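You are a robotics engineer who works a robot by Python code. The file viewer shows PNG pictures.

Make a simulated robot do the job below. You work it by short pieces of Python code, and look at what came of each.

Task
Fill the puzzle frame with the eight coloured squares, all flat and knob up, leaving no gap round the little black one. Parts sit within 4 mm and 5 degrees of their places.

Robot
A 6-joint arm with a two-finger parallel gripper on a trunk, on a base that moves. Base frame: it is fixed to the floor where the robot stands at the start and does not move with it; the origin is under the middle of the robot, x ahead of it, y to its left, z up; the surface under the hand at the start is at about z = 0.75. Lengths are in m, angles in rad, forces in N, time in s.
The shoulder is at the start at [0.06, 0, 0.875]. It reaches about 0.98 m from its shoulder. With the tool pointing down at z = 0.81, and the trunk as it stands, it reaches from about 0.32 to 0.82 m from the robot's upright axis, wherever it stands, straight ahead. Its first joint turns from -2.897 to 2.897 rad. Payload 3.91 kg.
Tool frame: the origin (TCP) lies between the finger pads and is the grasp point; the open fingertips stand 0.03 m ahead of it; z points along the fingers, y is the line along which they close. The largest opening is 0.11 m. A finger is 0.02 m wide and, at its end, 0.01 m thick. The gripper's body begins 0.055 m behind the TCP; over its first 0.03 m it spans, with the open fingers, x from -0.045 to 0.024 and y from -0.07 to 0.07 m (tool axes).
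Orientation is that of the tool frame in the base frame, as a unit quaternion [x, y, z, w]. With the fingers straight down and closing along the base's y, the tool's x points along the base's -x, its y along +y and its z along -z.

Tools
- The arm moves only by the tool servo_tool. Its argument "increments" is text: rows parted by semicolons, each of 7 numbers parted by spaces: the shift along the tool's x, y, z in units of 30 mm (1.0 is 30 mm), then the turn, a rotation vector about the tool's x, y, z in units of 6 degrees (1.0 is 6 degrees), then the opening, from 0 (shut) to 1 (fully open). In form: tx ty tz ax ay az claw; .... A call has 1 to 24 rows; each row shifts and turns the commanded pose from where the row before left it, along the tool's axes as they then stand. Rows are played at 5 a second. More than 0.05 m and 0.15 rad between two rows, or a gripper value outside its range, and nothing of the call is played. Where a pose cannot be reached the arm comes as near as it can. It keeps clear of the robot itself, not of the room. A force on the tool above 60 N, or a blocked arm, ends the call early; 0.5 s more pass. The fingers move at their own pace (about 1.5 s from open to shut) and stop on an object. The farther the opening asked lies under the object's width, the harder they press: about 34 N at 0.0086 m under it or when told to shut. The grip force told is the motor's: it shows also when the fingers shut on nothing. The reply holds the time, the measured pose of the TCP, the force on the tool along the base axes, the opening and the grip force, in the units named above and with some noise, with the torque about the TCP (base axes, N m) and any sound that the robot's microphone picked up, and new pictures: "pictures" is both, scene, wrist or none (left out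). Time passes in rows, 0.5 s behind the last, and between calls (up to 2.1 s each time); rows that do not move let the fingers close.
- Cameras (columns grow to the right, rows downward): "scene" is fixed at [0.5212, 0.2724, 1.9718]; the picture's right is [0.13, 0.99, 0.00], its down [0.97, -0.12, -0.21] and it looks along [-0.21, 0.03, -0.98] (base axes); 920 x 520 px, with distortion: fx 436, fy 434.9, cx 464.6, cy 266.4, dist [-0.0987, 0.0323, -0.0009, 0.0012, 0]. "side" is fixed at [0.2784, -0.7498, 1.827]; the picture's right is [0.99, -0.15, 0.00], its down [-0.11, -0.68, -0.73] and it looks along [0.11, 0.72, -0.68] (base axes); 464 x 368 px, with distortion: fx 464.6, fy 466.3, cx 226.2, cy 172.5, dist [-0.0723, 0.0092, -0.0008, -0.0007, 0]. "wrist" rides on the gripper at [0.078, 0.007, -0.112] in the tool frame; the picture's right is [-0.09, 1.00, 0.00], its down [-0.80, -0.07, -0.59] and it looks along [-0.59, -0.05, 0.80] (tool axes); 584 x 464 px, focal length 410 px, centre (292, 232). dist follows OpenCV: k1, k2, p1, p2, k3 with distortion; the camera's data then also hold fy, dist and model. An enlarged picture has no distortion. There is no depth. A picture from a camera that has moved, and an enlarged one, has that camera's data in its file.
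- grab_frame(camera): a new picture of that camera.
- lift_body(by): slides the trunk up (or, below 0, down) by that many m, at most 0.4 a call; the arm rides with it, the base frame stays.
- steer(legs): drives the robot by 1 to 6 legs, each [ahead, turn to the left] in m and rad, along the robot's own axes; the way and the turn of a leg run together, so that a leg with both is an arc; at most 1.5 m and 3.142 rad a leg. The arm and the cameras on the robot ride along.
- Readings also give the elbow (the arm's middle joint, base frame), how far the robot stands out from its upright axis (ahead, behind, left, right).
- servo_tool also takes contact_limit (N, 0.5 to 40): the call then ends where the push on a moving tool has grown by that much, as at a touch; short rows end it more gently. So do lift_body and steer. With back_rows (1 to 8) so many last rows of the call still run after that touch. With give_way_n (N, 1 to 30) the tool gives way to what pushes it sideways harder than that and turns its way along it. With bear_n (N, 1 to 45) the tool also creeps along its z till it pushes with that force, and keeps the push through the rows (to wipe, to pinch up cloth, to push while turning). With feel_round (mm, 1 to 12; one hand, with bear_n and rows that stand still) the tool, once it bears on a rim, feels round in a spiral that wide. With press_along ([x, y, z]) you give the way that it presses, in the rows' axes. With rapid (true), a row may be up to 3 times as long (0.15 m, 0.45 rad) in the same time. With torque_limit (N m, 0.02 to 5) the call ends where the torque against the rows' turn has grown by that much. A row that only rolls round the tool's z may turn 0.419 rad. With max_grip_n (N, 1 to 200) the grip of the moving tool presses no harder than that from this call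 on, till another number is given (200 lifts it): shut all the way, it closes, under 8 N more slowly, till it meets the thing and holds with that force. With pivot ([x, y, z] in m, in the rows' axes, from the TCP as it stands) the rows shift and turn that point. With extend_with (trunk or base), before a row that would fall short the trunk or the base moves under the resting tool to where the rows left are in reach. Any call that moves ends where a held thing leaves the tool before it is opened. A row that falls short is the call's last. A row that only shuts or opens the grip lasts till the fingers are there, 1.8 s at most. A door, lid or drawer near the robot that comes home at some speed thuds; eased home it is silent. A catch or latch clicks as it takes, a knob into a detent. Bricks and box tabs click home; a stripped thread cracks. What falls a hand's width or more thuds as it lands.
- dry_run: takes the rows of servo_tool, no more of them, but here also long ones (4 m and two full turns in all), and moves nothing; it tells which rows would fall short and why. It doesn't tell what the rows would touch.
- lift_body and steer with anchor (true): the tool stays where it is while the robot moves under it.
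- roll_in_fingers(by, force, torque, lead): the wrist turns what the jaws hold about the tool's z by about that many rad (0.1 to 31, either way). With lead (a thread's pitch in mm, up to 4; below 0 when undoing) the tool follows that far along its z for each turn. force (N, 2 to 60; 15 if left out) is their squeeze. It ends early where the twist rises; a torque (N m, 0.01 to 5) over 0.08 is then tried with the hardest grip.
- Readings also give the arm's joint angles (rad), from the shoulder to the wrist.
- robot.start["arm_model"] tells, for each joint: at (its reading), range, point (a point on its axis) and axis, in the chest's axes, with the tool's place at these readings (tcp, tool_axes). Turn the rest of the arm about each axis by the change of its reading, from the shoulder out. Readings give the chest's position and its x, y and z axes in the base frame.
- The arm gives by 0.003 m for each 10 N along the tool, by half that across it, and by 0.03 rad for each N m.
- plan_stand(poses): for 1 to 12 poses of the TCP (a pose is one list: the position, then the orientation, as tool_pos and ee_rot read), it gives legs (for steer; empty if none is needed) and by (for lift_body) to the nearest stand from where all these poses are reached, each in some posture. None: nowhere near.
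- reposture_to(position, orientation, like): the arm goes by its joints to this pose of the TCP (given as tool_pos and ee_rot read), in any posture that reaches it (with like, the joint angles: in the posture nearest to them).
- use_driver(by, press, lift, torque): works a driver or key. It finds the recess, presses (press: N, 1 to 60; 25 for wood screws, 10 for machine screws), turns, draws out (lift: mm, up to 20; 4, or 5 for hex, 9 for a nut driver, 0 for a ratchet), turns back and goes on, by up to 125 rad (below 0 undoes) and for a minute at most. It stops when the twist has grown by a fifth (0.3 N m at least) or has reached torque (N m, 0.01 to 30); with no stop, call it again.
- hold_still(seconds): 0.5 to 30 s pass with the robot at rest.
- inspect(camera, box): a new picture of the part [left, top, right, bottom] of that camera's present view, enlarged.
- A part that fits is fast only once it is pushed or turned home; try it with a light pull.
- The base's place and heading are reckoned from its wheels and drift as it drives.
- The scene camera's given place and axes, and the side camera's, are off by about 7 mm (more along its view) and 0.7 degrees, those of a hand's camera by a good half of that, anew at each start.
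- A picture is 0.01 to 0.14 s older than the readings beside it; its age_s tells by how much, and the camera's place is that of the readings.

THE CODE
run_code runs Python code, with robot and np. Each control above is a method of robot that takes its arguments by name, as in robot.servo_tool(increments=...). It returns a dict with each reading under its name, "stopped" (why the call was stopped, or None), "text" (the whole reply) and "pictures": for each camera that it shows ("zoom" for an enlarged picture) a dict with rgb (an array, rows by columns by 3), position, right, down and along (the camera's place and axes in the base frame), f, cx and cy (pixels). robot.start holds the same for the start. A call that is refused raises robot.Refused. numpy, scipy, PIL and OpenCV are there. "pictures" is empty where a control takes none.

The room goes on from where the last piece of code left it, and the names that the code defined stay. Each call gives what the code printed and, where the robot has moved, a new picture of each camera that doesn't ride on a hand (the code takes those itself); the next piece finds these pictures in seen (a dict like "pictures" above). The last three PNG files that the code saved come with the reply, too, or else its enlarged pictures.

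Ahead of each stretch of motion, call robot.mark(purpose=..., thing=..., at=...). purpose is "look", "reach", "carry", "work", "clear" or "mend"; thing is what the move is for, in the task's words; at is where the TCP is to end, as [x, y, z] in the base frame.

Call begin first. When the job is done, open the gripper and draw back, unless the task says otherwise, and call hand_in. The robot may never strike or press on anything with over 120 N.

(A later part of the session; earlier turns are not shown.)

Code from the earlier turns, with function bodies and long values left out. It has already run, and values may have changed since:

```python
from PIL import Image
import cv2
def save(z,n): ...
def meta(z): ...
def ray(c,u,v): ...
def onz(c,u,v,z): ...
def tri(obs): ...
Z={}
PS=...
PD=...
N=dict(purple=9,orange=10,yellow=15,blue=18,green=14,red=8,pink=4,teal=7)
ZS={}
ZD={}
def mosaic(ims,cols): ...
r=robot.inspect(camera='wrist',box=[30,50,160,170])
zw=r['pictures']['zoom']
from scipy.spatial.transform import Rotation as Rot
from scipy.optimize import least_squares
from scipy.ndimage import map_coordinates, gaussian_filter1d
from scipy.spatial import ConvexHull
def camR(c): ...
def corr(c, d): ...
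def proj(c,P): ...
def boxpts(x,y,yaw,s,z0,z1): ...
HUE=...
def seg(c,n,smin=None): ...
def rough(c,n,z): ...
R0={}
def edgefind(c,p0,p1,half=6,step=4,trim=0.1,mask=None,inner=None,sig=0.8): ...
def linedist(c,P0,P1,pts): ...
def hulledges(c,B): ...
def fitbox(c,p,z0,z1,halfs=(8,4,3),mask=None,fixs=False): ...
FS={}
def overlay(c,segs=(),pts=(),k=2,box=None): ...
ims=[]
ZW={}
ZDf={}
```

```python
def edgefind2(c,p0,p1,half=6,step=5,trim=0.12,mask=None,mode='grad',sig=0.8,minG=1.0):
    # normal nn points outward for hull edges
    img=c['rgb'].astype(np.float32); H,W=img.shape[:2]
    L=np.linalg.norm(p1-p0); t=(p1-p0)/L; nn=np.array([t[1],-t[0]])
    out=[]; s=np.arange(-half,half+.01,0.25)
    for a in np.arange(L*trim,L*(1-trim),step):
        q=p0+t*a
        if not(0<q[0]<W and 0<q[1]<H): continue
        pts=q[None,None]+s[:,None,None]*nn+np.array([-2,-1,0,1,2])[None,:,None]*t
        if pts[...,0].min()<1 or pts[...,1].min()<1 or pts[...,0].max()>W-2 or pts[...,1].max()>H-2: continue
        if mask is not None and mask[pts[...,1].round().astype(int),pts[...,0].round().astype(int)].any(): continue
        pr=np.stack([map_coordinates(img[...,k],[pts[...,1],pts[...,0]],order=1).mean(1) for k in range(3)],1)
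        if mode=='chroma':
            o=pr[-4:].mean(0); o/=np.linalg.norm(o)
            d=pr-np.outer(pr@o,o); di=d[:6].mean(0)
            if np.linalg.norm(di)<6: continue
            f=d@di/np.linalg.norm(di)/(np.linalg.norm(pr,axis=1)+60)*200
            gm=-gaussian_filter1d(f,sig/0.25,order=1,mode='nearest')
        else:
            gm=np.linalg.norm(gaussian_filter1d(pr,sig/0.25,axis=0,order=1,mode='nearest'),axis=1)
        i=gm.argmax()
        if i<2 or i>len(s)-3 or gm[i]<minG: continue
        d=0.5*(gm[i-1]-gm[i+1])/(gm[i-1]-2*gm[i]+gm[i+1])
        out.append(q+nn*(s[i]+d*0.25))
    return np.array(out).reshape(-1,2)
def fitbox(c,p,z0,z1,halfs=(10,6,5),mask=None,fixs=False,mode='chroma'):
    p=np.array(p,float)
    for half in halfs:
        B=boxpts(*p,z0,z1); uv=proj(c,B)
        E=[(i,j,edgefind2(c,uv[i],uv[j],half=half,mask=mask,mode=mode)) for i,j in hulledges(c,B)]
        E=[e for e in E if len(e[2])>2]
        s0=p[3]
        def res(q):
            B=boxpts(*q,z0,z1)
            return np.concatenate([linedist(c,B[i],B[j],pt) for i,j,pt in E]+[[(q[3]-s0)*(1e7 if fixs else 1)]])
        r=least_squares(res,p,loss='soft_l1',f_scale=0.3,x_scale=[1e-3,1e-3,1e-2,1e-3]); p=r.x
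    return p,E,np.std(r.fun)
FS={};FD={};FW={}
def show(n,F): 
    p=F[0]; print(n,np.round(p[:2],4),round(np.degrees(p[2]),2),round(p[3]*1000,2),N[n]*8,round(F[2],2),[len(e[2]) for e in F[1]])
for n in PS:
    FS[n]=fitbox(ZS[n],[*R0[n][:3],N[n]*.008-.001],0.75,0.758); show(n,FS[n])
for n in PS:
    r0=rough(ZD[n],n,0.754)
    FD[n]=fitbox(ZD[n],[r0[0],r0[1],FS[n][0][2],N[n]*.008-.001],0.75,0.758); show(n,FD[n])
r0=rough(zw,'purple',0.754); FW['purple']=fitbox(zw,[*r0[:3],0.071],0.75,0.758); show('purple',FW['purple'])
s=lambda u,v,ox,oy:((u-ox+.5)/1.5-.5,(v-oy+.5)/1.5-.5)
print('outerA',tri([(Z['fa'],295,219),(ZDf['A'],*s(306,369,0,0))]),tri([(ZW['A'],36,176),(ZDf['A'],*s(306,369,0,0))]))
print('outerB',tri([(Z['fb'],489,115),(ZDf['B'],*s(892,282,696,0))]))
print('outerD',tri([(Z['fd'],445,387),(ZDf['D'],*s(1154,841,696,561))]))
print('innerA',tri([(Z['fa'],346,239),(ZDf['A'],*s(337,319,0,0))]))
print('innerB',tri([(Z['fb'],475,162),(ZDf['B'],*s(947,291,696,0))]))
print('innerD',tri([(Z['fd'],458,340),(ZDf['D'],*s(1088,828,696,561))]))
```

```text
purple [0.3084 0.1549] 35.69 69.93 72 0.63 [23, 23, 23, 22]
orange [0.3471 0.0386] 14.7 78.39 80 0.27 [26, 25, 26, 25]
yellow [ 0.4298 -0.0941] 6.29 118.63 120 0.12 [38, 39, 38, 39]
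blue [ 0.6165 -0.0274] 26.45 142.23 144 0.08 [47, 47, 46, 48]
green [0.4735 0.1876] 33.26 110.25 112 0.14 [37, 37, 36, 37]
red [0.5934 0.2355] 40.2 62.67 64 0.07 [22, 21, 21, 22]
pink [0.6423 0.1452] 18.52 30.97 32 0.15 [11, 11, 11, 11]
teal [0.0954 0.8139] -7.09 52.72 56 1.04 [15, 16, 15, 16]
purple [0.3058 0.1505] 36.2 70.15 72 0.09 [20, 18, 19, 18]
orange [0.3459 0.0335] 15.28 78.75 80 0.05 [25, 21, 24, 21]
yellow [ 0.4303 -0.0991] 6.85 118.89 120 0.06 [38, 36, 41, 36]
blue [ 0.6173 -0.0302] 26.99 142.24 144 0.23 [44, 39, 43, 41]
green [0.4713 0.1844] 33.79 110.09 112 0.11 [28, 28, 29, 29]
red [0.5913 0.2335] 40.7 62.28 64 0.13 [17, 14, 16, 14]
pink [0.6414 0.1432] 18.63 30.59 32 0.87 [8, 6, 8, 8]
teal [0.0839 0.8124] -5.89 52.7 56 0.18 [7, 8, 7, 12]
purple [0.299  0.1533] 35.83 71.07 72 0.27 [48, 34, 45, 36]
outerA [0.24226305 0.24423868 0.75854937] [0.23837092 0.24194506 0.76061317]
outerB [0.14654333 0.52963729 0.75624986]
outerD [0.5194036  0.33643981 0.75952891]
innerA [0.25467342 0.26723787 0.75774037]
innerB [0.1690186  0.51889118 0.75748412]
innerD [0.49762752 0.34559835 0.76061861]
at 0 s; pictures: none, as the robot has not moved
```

```python
import copy
# ---- parameters: name -> [value, prior mean, prior sigma]
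PAR={}
def addp(n,v,sig,mean=None): PAR[n]=[float(v),float(v if mean is None else mean),sig]
for cam,sp,sr in [('S',.005,.008),('D',.005,.008),('W',.003,.005)]:
    for k in range(6): addp(f'{cam}{k}',0,(sp*(1.6 if k==2 else 1)) if k<3 else sr)
addp('zt',.748,.01); addp('th',.008,.003); addp('cl',.0015,.001); addp('unit',.008,.00002)
for n in PS:
    p=FS[n][0]; addp(n+'x',p[0],.05);addp(n+'y',p[1],.05);addp(n+'a',p[2],.3)
addp('fx',.3345,.05);addp('fy',.4325,.05);addp('fa',np.radians(18.4),.1)
addp('fe',.0,.002); addp('fw',.018,.004); addp('ff',.004,.003); addp('fh',.013,.004); addp('bs',.0065,.002); addp('bh',.008,.003)
def V(): return {k:v[0] for k,v in PAR.items()}
def fpt(P,u,v,z):
    # u,v in m from the nominal inner corner A ; z absolute
    a=P['fa']; ev=np.array([np.cos(a),np.sin(a)]); eu=np.array([-np.sin(a),np.cos(a)])
    q=np.array([P['fx'],P['fy']])+eu*(u-16.5*P['unit'])+ev*(v-16*P['unit']); return np.array([q[0],q[1],z])
def frect(P,m,z):
    W,D=33*P['unit'],32*P['unit']
    return np.array([fpt(P,-m,-m,z),fpt(P,-m,D+m,z),fpt(P,W+m,D+m,z),fpt(P,W+m,-m,z)]) # A D C B
def geom(P,g):
    if g in N: return boxpts(P[g+'x'],P[g+'y'],P[g+'a'],N[g]*P['unit']-P['cl'],P['zt'],P['zt']+P['th'])
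    if g=='outer': return np.vstack([frect(P,P['fe']+P['fw'],P['zt']+P['fh']),frect(P,P['fe']+P['fw'],P['zt'])])
    if g=='inner': return np.vstack([frect(P,P['fe'],P['zt']+P['fh']),frect(P,P['fe'],P['zt']+P['ff'])])
    if g=='black':
        c=fpt(P,8.5*P['unit'],9.5*P['unit'],0); return boxpts(c[0],c[1],P['fa'],P['bs'],P['zt']+P['ff'],P['zt']+P['ff']+P['bh'])
    return GEOM[g](P)
GEOM={}
def ccam(P,cam,c): return corr(c,np.array([P[f'{cam}{k}'] for k in range(6)]))
OBS=[] # dict(cam,c,g,i,j,pts,sig) ; line obs reduced to 2 points
def addline(cam,c,g,i,j,pts,sig=0.5,tag=''):
    if len(pts)<4: return
    m=pts.mean(0); t=np.linalg.svd(pts-m)[2][0]; nn=np.array([t[1],-t[0]])
    a=(pts-m)@t; b=(pts-m)@nn
    r=least_squares(lambda q:q[0]+q[1]*a-b,[np.median(b),0],loss='cauchy',f_scale=0.3)
    e=r.fun; ok=np.abs(e)<0.8
    if ok.mean()<0.6: return
    aa=np.percentile(a[ok],[15,85])
    q=m+aa[:,None]*t+(r.x[0]+r.x[1]*aa)[:,None]*nn
    OBS.append(dict(cam=cam,c=meta(c),g=g,i=i,j=j,pts=q,sig=sig,tag=tag))
def addpoint(cam,c,g,i,uv,sig=1.5,tag=''): OBS.append(dict(cam=cam,c=meta(c),g=g,i=i,j=None,pts=np.array(uv,float),sig=sig,tag=tag))
def resid(P,split=False):
    out=[];G={};C={}
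    for o in OBS:
        if o['g'] not in G: G[o['g']]=geom(P,o['g'])
        key=(o['cam'],o['c']['f'],o['c']['cx'],o['c']['cy'],tuple(o['c']['position']))
        if key not in C: C[key]=ccam(P,o['cam'],o['c'])
        c=C[key]; B=G[o['g']]
        out.append(((proj(c,B[o['i']])[0]-o['pts']) if o['j'] is None else linedist(c,B[o['i']],B[o['j']],o['pts']))/o['sig'])
    return out if split else np.concatenate(out)
def solve(verbose=True):
    ks=list(PAR); mu=np.array([PAR[k][1] for k in ks]); sg=np.array([PAR[k][2] for k in ks])
    x0=(np.array([PAR[k][0] for k in ks])-mu)/sg
    def f(x):
        r=resid(dict(zip(ks,mu+sg*x))); r=np.sign(r)*np.sqrt(2*2.25*(np.sqrt(1+r*r/2.25)-1)+1e-18)
        return np.concatenate([r,x])
    r=least_squares(f,x0,method='lm',max_nfev=3000)
    for k,v in zip(ks,mu+sg*r.x): PAR[k][0]=v
    global SD; SD=dict(zip(ks,np.sqrt(np.diag(np.linalg.inv(r.jac.T@r.jac)))*sg))
    if verbose:
        print('rms',np.sqrt(np.mean(resid(V())**2)),len(OBS))
        print('; '.join(f'{k} {PAR[k][0]*1000:.2f}±{SD[k]*1000:.2f}' for k in ks))
for n in PS:
    for cam,c,F in [('S',ZS[n],FS[n]),('D',ZD[n],FD[n])]:
        for i,j,pt in F[1]: addline(cam,c,n,i,j,pt,0.6)
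for i,j,pt in FW['purple'][1]: addline('W',zw,'purple',i,j,pt,0.8)
for cam,c,g,i,uv in [('S',Z['fa'],'outer',0,(295,219)),('S',Z['fa'],'inner',0,(346,239)),('S',Z['fb'],'outer',3,(489,115)),('S',Z['fb'],'inner',3,(475,162)),('S',Z['fd'],'outer',1,(445,387)),('S',Z['fd'],'inner',1,(458,340)),
  ('D',ZDf['A'],'outer',0,s(306,369,0,0)),('D',ZDf['A'],'outer',4,s(312,397,0,0)),('D',ZDf['A'],'inner',0,s(337,319,0,0)),
  ('D',ZDf['B'],'outer',3,s(892,282,696,0)),('D',ZDf['B'],'inner',3,s(947,291,696,0)),('D',ZDf['B'],'inner',7,s(957,306,696,0)),
  ('D',ZDf['C'],'outer',2,s(371,755,0,561)),('D',ZDf['C'],'inner',2,s(349,793,0,561)),('D',ZDf['C'],'inner',6,s(354,807,0,561)),
  ('D',ZDf['D'],'outer',1,s(1154,841,696,561)),('D',ZDf['D'],'outer',5,s(1153,865,696,561)),('D',ZDf['D'],'inner',1,s(1088,828,696,561)),
  ('W',ZW['A'],'outer',0,(36,176)),('W',ZW['A'],'inner',0,(201,234)),('W',ZW['D'],'outer',1,(243,805-464)),('W',ZW['D'],'inner',5,(286,698-464)),('W',ZW['D'],'inner',1,(283,724-464))]:
    addpoint(cam,c,g,i,uv,2.0)
solve()
P=V()
def edges_of(P,gs):
    S=[]
    for g in gs:
        B=geom(P,g)
        for k in range(4): S+= [(B[k],B[(k+1)%4]),(B[k+4],B[(k+1)%4+4])]
    return S
S=edges_of(P,['outer','inner','black'])
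Image.fromarray(mosaic([overlay(ccam(P,'W',z),S,k=1) for z in ZW.values()],2)).save('a.png')
Image.fromarray(overlay(ccam(P,'S',Z['fa']),S)).save('b.png')
```

```text
rms 0.8749234024407787 90
S0 -1.08±3.18; S1 0.14±3.61; S2 -5.48±3.61; S3 5.80±2.60; S4 -0.31±2.09; S5 -8.81±3.10; D0 -7.23±3.67; D1 -0.44±2.89; D2 3.48±4.05; D3 1.08±0.85; D4 2.43±2.37; D5 -0.79±2.30; W0 -0.24±2.52; W1 1.62±2.57; W2 5.37±3.26; W3 1.99±3.72; W4 1.44±3.25; W5 -5.08±3.10; zt 750.25±3.43; th 6.94±0.22; cl 1.14±0.17; unit 8.00±0.02; purplex 302.69±2.83; purpley 154.18±2.61; purplea 631.39±4.37; orangex 342.68±2.79; orangey 37.42±2.64; orangea 265.98±4.96; yellowx 426.91±2.82; yellowy -95.07±2.75; yellowa 119.00±4.04; bluex 613.85±2.92; bluey -26.16±2.85; bluea 470.79±3.78; greenx 468.30±2.88; greeny 188.28±2.66; greena 589.43±4.22; redx 588.35±2.99; redy 237.55±2.77; reda 710.14±5.90; pinkx 638.23±2.98; pinky 147.29±2.82; pinka 328.47±11.67; tealx 81.79±3.86; tealy 815.89±3.35; teala -106.56±9.67; fx 328.61±3.10; fy 432.07±2.70; fa 326.32±3.30; fe 0.06±0.34; fw 18.00±0.25; ff 4.67±0.82; fh 13.14±0.55; bs 6.50±2.00; bh 8.00±3.00
at 0 s; pictures: a.png, b.png
```

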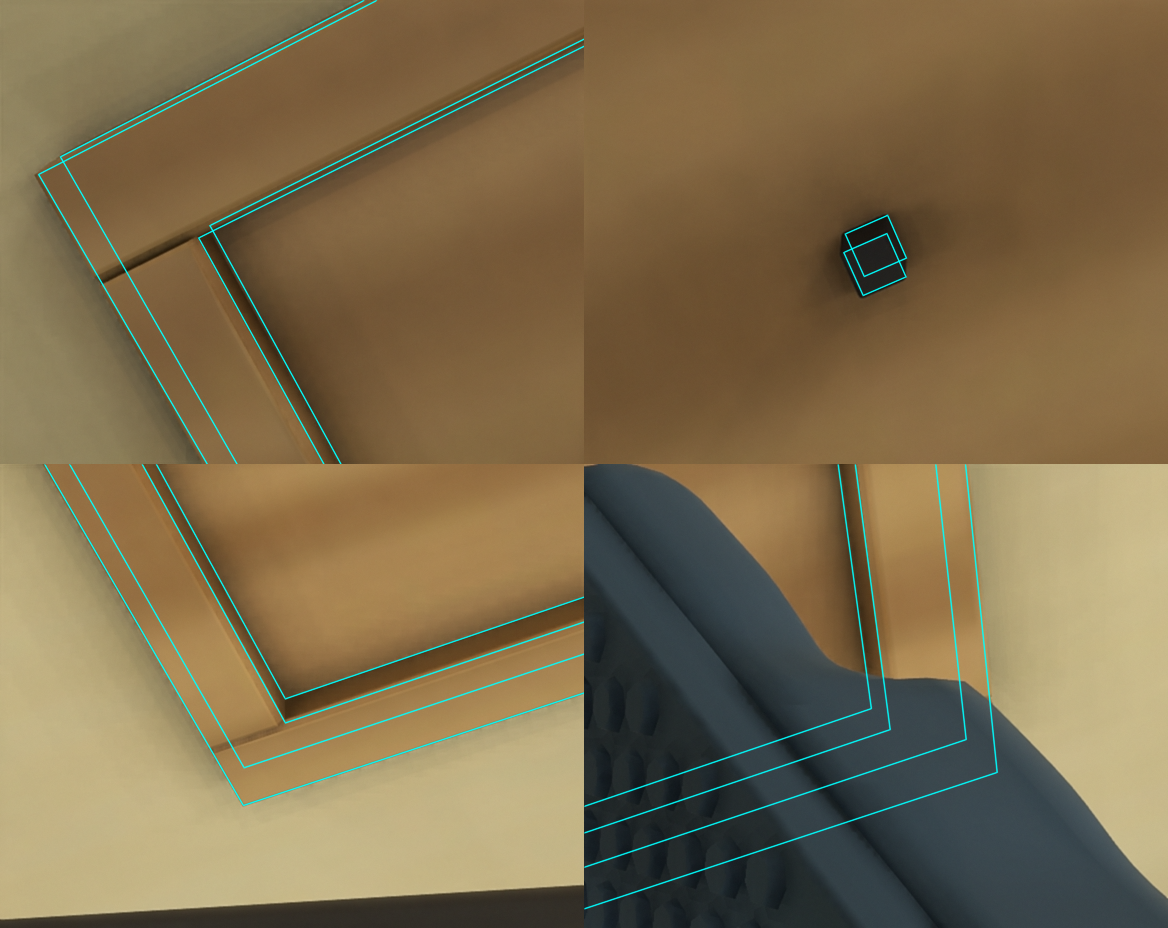

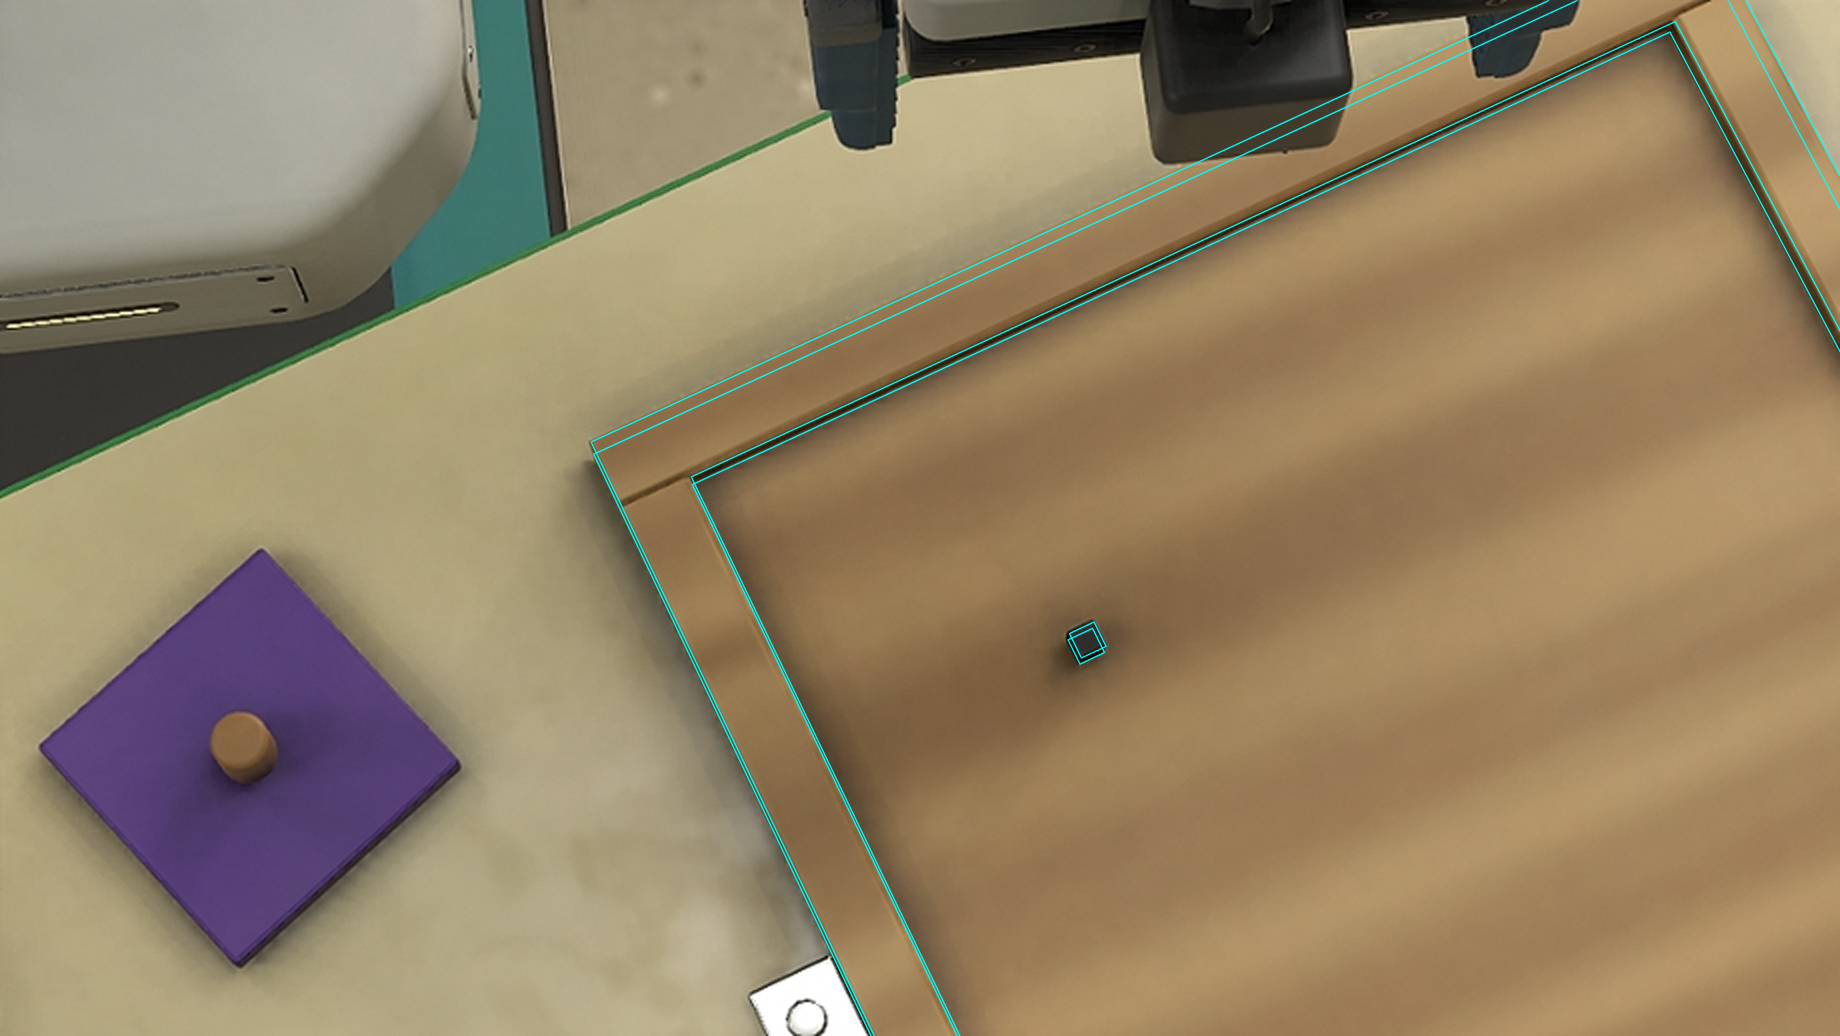

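```python
zl=robot.inspect(camera='wrist',box=[60,135,180,235])['pictures']['zoom']
zr=robot.inspect(camera='wrist',box=[420,115,540,215])['pictures']['zoom']
def tool2w(tp,q,p): return np.array(tp)+Rot.from_quat(q).apply(p)
st=robot.start
def fingersegs(st):
    S=[]
    for sg in (1,-1):
        y=sg*st['finger_gap']/2
        pts=[(.01,y,0),(.01,y,.03),(-.01,y,.03),(-.01,y,0)]
        W=[tool2w(st['tool_pos'],st['ee_rot'],p) for p in pts]
        S+=[(W[0],W[1]),(W[1],W[2]),(W[2],W[3])]
        S+=[(W[1],tool2w(st['tool_pos'],st['ee_rot'],(.01,y+sg*.01,.03)))]
    return S
S=fingersegs(st)
Image.fromarray(mosaic([overlay(ccam(P,'W',z),S,k=1) for z in (zl,zr)]+[overlay(z,S,k=1) for z in (zl,zr)],2)).save('a.png')
def knobsegs(x,y,z0,h,r):
    S=[];a=np.linspace(0,2*np.pi,25)
    for z in (z0,z0+h):
        C=np.c_[x+r*np.cos(a),y+r*np.sin(a),a*0+z]; S+=list(zip(C[:-1],C[1:]))
    return S
S=knobsegs(P['purplex'],P['purpley'],P['zt']+.0075,.02,.007)
Image.fromarray(mosaic([overlay(ccam(P,'W',zw),S,k=3,box=(190,190,330,330)),overlay(ccam(P,'D',ZD['purple']),S,k=5,box=(190,130,274,214))],2)).save('b.png')
Image.fromarray(mosaic([overlay(ccam(P,'S',Z['fb']),fingersegs(st),k=2,box=(0,50,500,300)),overlay(ccam(P,'D',ZD['teal']),fingersegs(st),k=2)],2)).save('c.png')
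TG=dict(purple=(4.5,4.5),orange=(14,5),green=(26,7),red=(4,13),teal=(11.5,13.5),pink=(17,12),yellow=(7.5,24.5),blue=(24,23))
def Rdown(yaw): return Rot.from_euler('z',yaw)*Rot.from_quat([0,1,0,0])
def rowstr(rows): return '; '.join(' '.join(f'{x:.5f}' for x in r) for r in rows)
def mkrows(p0,R0_,poses):
    rows=[];p=np.array(p0,float);R=R0_
    for q,Rq,g in poses:
        d=R.inv().apply(np.array(q)-p)/.03; w=(R.inv()*Rq).as_rotvec()/np.radians(6)
        rows.append([*d,*w,g]); p=np.array(q,float);R=Rq
    return rows
for n in TG:
    t=fpt(P,TG[n][0]*.008,TG[n][1]*.008,.795); pk=np.array([P[n+'x'],P[n+'y'],.791])
    ya=P['fa']+((P[n+'a']-P['fa']+np.pi/4)%(np.pi/2)-np.pi/4)
    poses=[(pk+[0,0,.07],Rdown(ya),1),(pk,Rdown(ya),1),(pk+[0,0,.06],Rdown(ya),1),(t+[0,0,.06],Rdown(P['fa']),1),(t,Rdown(P['fa']),1)]
    r=robot.dry_run(increments=rowstr(mkrows(st['tool_pos'],Rot.from_quat(st['ee_rot']),poses)))
    print(n,pk.round(3),round(np.degrees(ya),1),t.round(3),r['text'])
```

```text
purple [0.303 0.154 0.791] 36.2 [0.272 0.312 0.795] every row is in reach
orange [0.343 0.037 0.791] 15.2 [0.252 0.385 0.795] every row is in reach
green [0.468 0.188 0.791] 33.8 [0.236 0.481 0.795] every row is in reach
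red [0.588 0.238 0.791] 40.7 [0.338 0.33  0.795] every row is in reach
teal [0.082 0.816 0.791] -6.1 [0.322 0.388 0.795] would fall short: row 1, 2, 3, 4 (row 1: the arm is stretched; short by 0.088 m and 0.017 rad; another posture of the arm reaches the last pose; with extend_with the robot looks for a place from which the rows are in reach)
pink [0.638 0.147 0.791] 18.8 [0.297 0.426 0.795] every row is in reach
yellow [ 0.427 -0.095  0.791] 6.8 [0.416 0.386 0.795] every row is in reach
blue [ 0.614 -0.026  0.791] 27.0 [0.362 0.507 0.795] every row is in reach
at 0 s; pictures: scene, side, a.png, b.png, c.png
```

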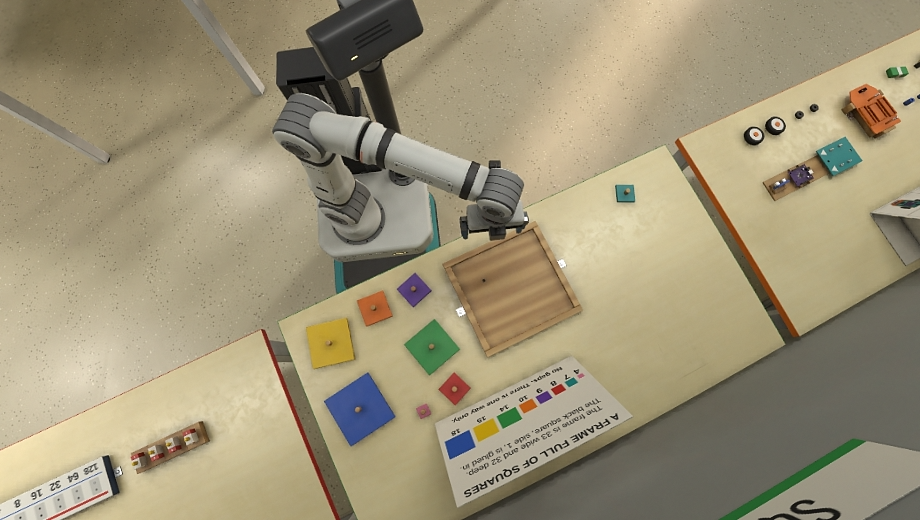

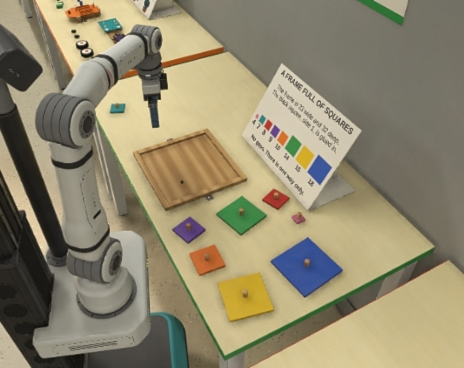

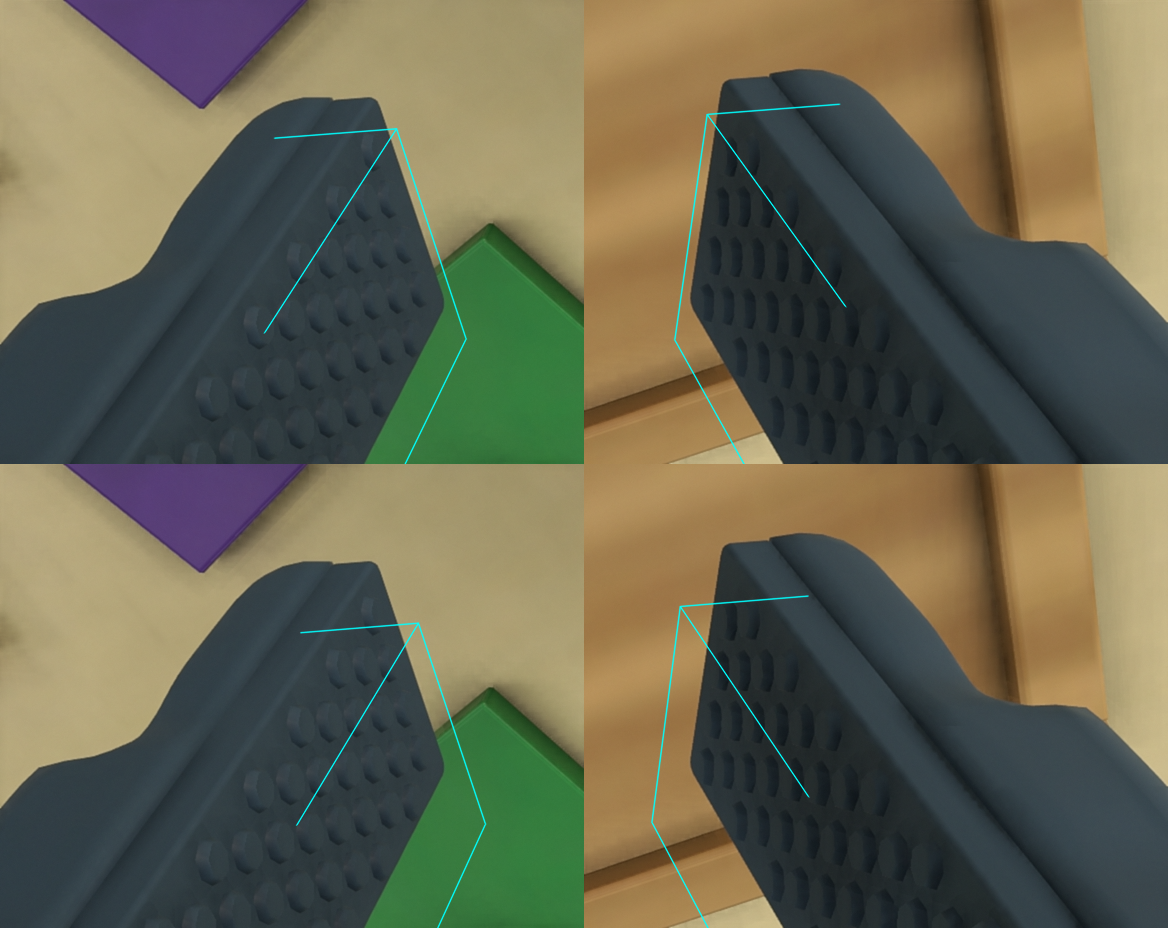

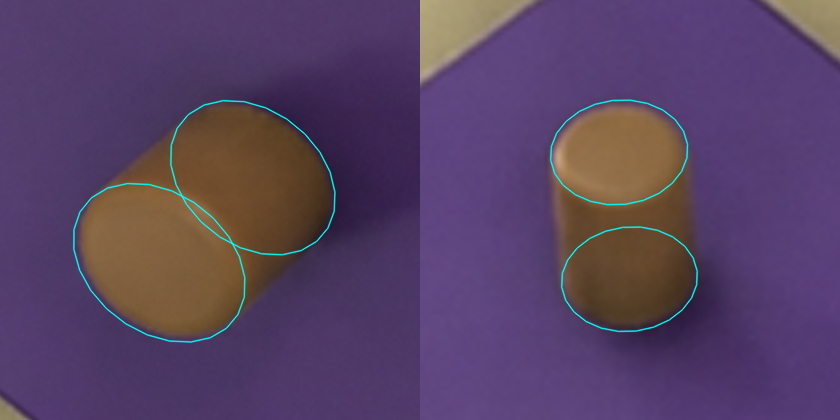

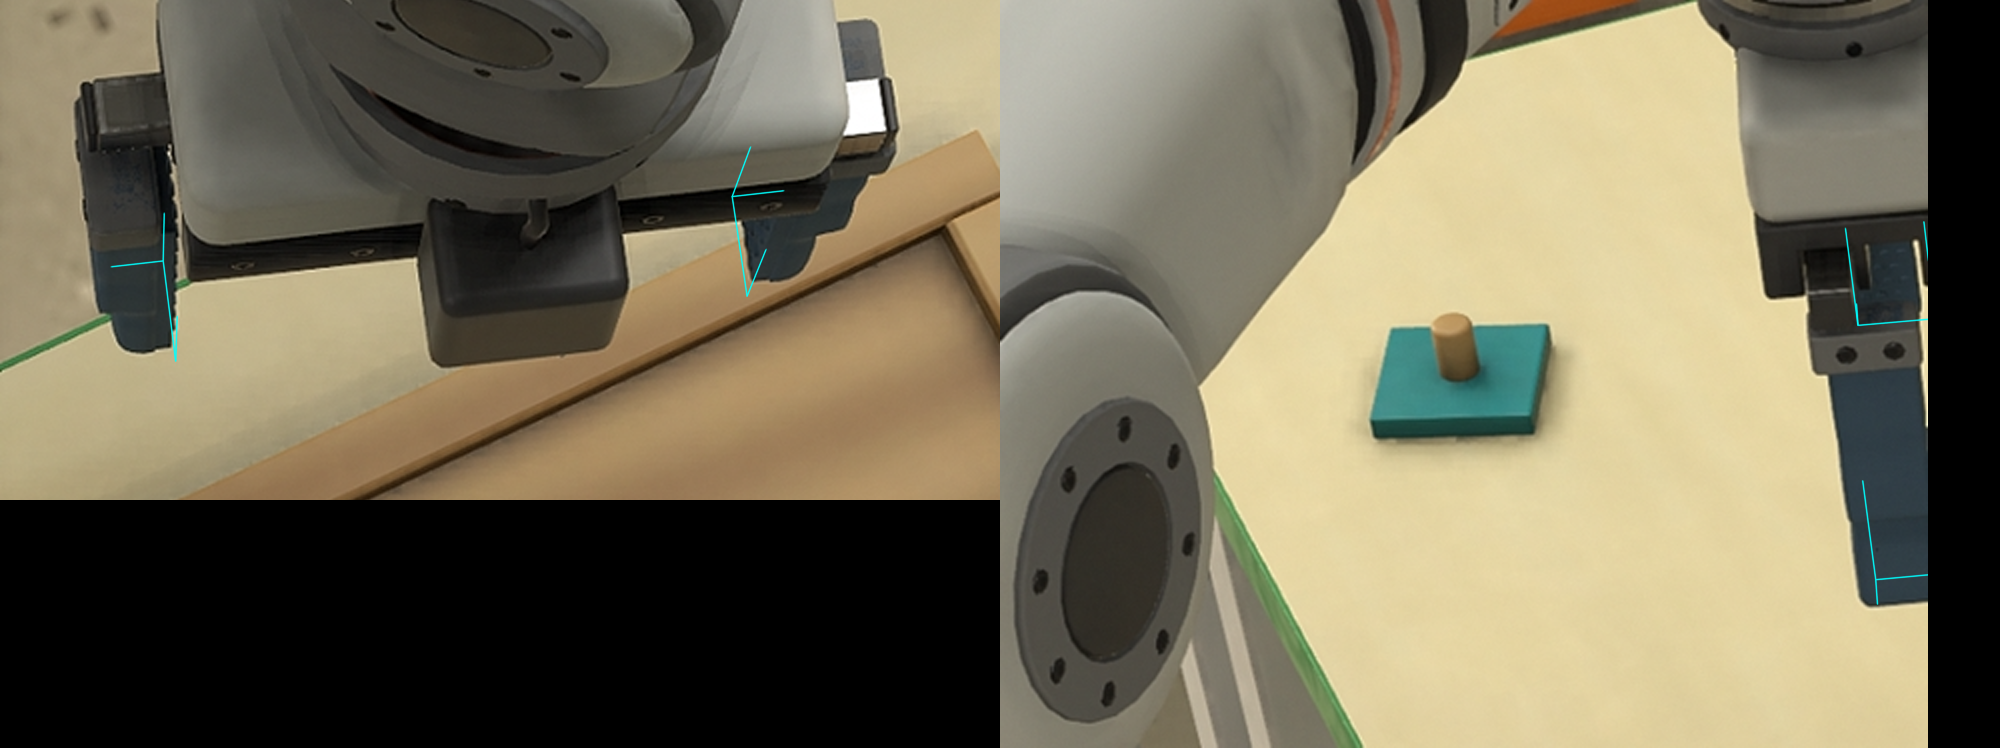

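```python
addp('pad',.0005,.001); addp('tipz',.03,.0008); addp('tipw',.01,.001)
def mkfing(st):
    tp=np.array(st['tool_pos']);R=Rot.from_quat(st['ee_rot']);g=st['finger_gap']/2
    return lambda P: tp+R.apply([(sx*P['tipw'],sy*(g+P['pad']),P['tipz']) for sy in(-1,1) for sx in (1,-1)])
GEOM['fing0']=mkfing(st)
for c,i,uv in [(zl,0,(377,97)),(zl,1,(446,308)),(zr,2,(139,79)),(zr,3,(105,300))]: addpoint('W',c,'fing0',i,uv,4.0)
addpoint('S',Z['fb'],'fing0',1,(87,225),2.5); addpoint('S',Z['fb'],'fing0',3,(375,191),2.5)
solve(); P=V()
def Rlean(yaw,lean): return Rot.from_euler('z',yaw)*Rot.from_euler('y',-lean)*Rot.from_quat([0,1,0,0])
for ln in (15,20,25,30):
    Rl=Rlean(np.radians(84),np.radians(ln)); tip=np.array([P['tealx'],P['tealy'],.764]); pk=tip-Rl.apply([0,0,.03])
    Rp=Rlean(P['fa'],np.radians(ln)); t=fpt(P,.092,.108,.768)-Rp.apply([0,0,.03])
    poses=[(pk+[0,-.03,.05],Rl,1),(pk,Rl,1),(pk+[0,-.01,.04],Rl,1),(t+[0,0,.05],Rp,1),(t,Rp,1)]
    print(ln,Rl.apply([0,0,1]).round(2),robot.dry_run(increments=rowstr(mkrows(st['tool_pos'],Rot.from_quat(st['ee_rot']),poses)))['text'])
from scipy.spatial.transform import Slerp
CMD=dict(p=np.array(st['tool_pos']),R=Rot.from_quat(st['ee_rot']),g=1.0)
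def bez(ctrl,t):
    c=[np.array(x,float) for x in ctrl]
    c=[np.outer(np.ones_like(t),x) for x in c]
    while len(c)>1: c=[(1-t)[:,None]*a+t[:,None]*b for a,b in zip(c[:-1],c[1:])]
    return c[0]
def path(ctrl,R1,g1=None,vmax=.044,nmin=3,rspan=(0,1),gspan=(0,1),p0=None,R0_=None,g0=None):
    p0=CMD['p'] if p0 is None else p0; R0_=CMD['R'] if R0_ is None else R0_; g0=CMD['g'] if g0 is None else g0
    g1=g0 if g1 is None else g1
    t=np.linspace(0,1,400); C=bez([p0]+list(ctrl),t); sL=np.r_[0,np.cumsum(np.linalg.norm(np.diff(C,axis=0),axis=1))]+t*1e-9
    sl=Slerp([0,1],Rot.concatenate([R0_,R1]))
    for n in range(nmin,60):
        tau=(np.arange(n)+.5)/n; ramp=min(.5,3.0/n)
        v=np.minimum(1,np.minimum(tau,1-tau)/ramp); v=np.sin(v*np.pi/2); f=np.cumsum(v)/v.sum()
        Pp=np.stack([np.interp(f*sL[-1],sL,C[:,k]) for k in range(3)],1)
        fr=np.clip((f-rspan[0])/(rspan[1]-rspan[0]),0,1); Rs=sl(np.clip(fr,0,1))
        da=np.diff(np.r_[0,fr])*(R0_.inv()*R1).magnitude()
        if np.linalg.norm(np.diff(np.vstack([p0,Pp]),axis=0),axis=1).max()<=vmax and da.max()<=.13: break
    fg=np.clip((f-gspan[0])/(gspan[1]-gspan[0]),0,1)
    return [(Pp[k],Rs[k],g0+(g1-g0)*fg[k]) for k in range(n)]
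LOG=[]
def go(poses,**kw):
    global last
    assert len(poses)<=24,len(poses)
    r=robot.servo_tool(increments=rowstr(mkrows(CMD['p'],CMD['R'],poses)),**kw)
    CMD.update(p=np.array(poses[-1][0],float),R=poses[-1][1],g=poses[-1][2]); last=r
    e=np.array(r['tool_pos'])-CMD['p']; er=(Rot.from_quat(r['ee_rot'])*CMD['R'].inv()).as_rotvec()
    print(len(poses),'rows; stopped',r['stopped'],'pos',r['tool_pos'],'err mm',(e*1000).round(2),'mrad',(er*1000).round(1),'F',r['ft_force'],'T',r['torque'],'gap',r['finger_gap'],r['gripper_force'],'t',r['clock'])
    LOG.append((dict(CMD),r)); return r
def pickyaw(P,n): return P['fa']+((P[n+'a']-P['fa']+np.pi/4)%(np.pi/2)-np.pi/4)
```

```text
rms 0.8554600035870971 96
S0 -2.35±2.09; S1 0.70±2.50; S2 -5.73±2.87; S3 4.25±2.32; S4 0.76±1.84; S5 -7.98±2.35; D0 -5.79±2.72; D1 -0.70±1.79; D2 3.69±3.47; D3 0.94±0.83; D4 3.22±1.84; D5 0.03±1.78; W0 0.19±0.49; W1 4.19±0.69; W2 7.11±1.33; W3 2.84±3.36; W4 0.07±2.60; W5 -4.16±1.99; zt 750.39±1.97; th 6.93±0.22; cl 1.14±0.16; unit 8.00±0.02; purplex 305.10±0.86; purpley 153.93±0.84; purplea 630.15±3.80; orangex 344.94±1.01; orangey 37.17±1.07; orangea 264.83±4.50; yellowx 429.01±1.26; yellowy -95.38±1.38; yellowa 117.81±3.45; bluex 615.99±1.41; bluey -26.75±1.46; bluea 469.55±3.15; greenx 470.69±0.99; greeny 187.83±0.95; greena 588.33±3.67; redx 590.77±1.17; redy 236.94±1.11; reda 709.03±5.52; pinkx 640.55±1.31; pinky 146.63±1.27; pinka 327.20±11.49; tealx 84.98±1.63; tealy 815.66±1.58; teala -107.19±9.45; fx 331.32±0.92; fy 431.69±0.74; fa 325.19±2.55; fe 0.02±0.33; fw 17.99±0.25; ff 4.64±0.81; fh 13.11±0.53; bs 6.50±2.00; bh 8.00±3.00; pad 0.81±0.44; tipz 30.07±0.77; tipw 9.71±0.19
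15 [ 0.03  0.26 -0.97] every row is in reach
20 [ 0.04  0.34 -0.94] every row is in reach
25 [ 0.04  0.42 -0.91] every row is in reach
30 [ 0.05  0.5  -0.87] every row is in reach
at 0 s; pictures: scene, side
```

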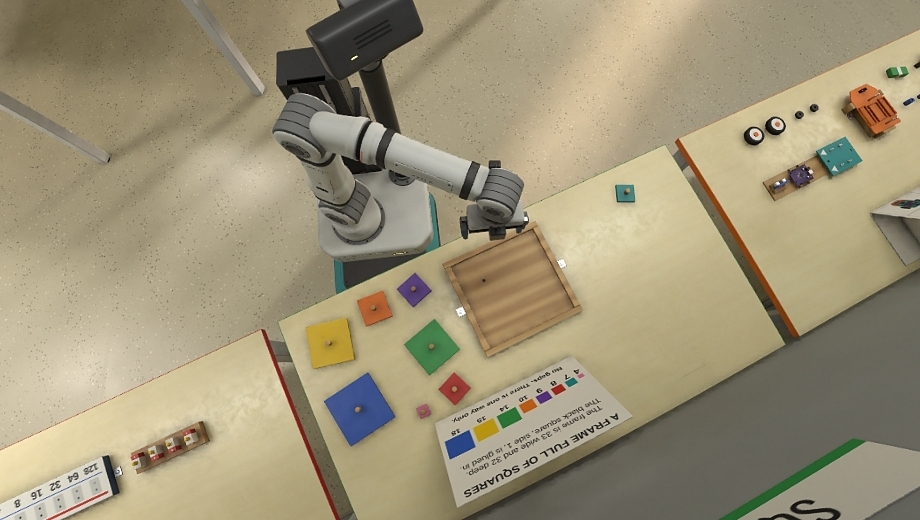

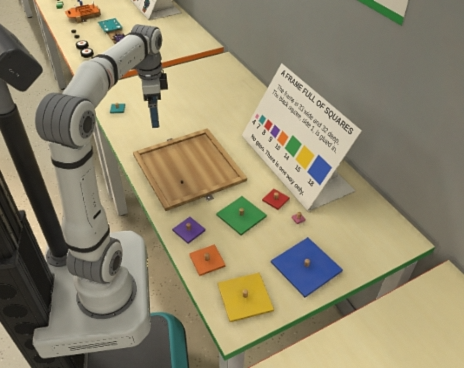

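```python
ZG=.7915
n='blue'; pk=np.array([P[n+'x'],P[n+'y'],ZG]); ya=pickyaw(P,n)
robot.mark(purpose='reach',thing='blue square',at=pk.tolist())
h=pk+[0,0,.04]
r=go(path([h+[-.02,.02,.13],h],Rdown(ya),.33,rspan=(0,.9),gspan=(0,.8)))
def wshots(boxes=None):
    out=[robot.grab_frame(camera='wrist')['pictures']['wrist']]
    for b in boxes or []: out.append(robot.inspect(camera='wrist',box=b)['pictures']['zoom'])
    return out
QB=[[0,0,300,238],[284,0,584,238],[0,60,300,298],[284,60,584,298]]
H1=wshots(QB); st1=r
P=V()
Image.fromarray(overlay(ccam(P,'W',H1[0]),edges_of(P,['blue','green','yellow','red','pink'])+knobsegs(pk[0],pk[1],P['zt']+.0075,.02,.007))).save('a.png')
print(r['text']); print(meta(H1[0]))
```

```text
16 rows; stopped None pos [0.6168, -0.0263, 0.8313] err mm [ 0.81  0.45 -0.2 ] mrad [ 1.   4.4 -1.4] F [-0.7, 0.5, 0.5] T [0.01, 0.01, 0.03] gap 0.0367 0.0 t 3.9
clock: 3.9
tool_pos: [0.6168, -0.0263, 0.8313]
ee_rot: [-0.232, 0.973, 0.001, -0.002]
ft_force: [-0.7, 0.5, 0.5]
torque: [0.01, 0.01, 0.03]
finger_gap: 0.0367
gripper_force: 0.0
joint angles: [0.047, 0.506, 0.0, 1.642, 0.0, 0.997, -0.517]
elbow: [0.2879, -0.0103, 1.207]
joints allow a turn about the tool's z of: [3.491, -2.443]
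trunk travel left (down, up): [-0.3, 0.31]
robot x, y, heading: [-0.0021, -0.0018, -0.0]
stands out: [0.664, 0.26, 0.273, 0.263]
chest position: [0.0008, -0.0004, 0.8755]
chest axes: [[1.0, 0.0, -0.0002], [0.0, 1.0, 0.0], [0.0002, 0.0, 1.0]]
{'position': array([ 0.5424, -0.0558,  0.9427]), 'right': array([-0.3718,  0.9283,  0.0029]), 'down': array([0.749 , 0.298 , 0.5917]), 'along': array([ 0.5484,  0.2222, -0.8062]), 'f': 410.2, 'cx': 292.0, 'cy': 232.0, 'age_s': 0.053}
at 4 s; pictures: scene, side, a.png
```

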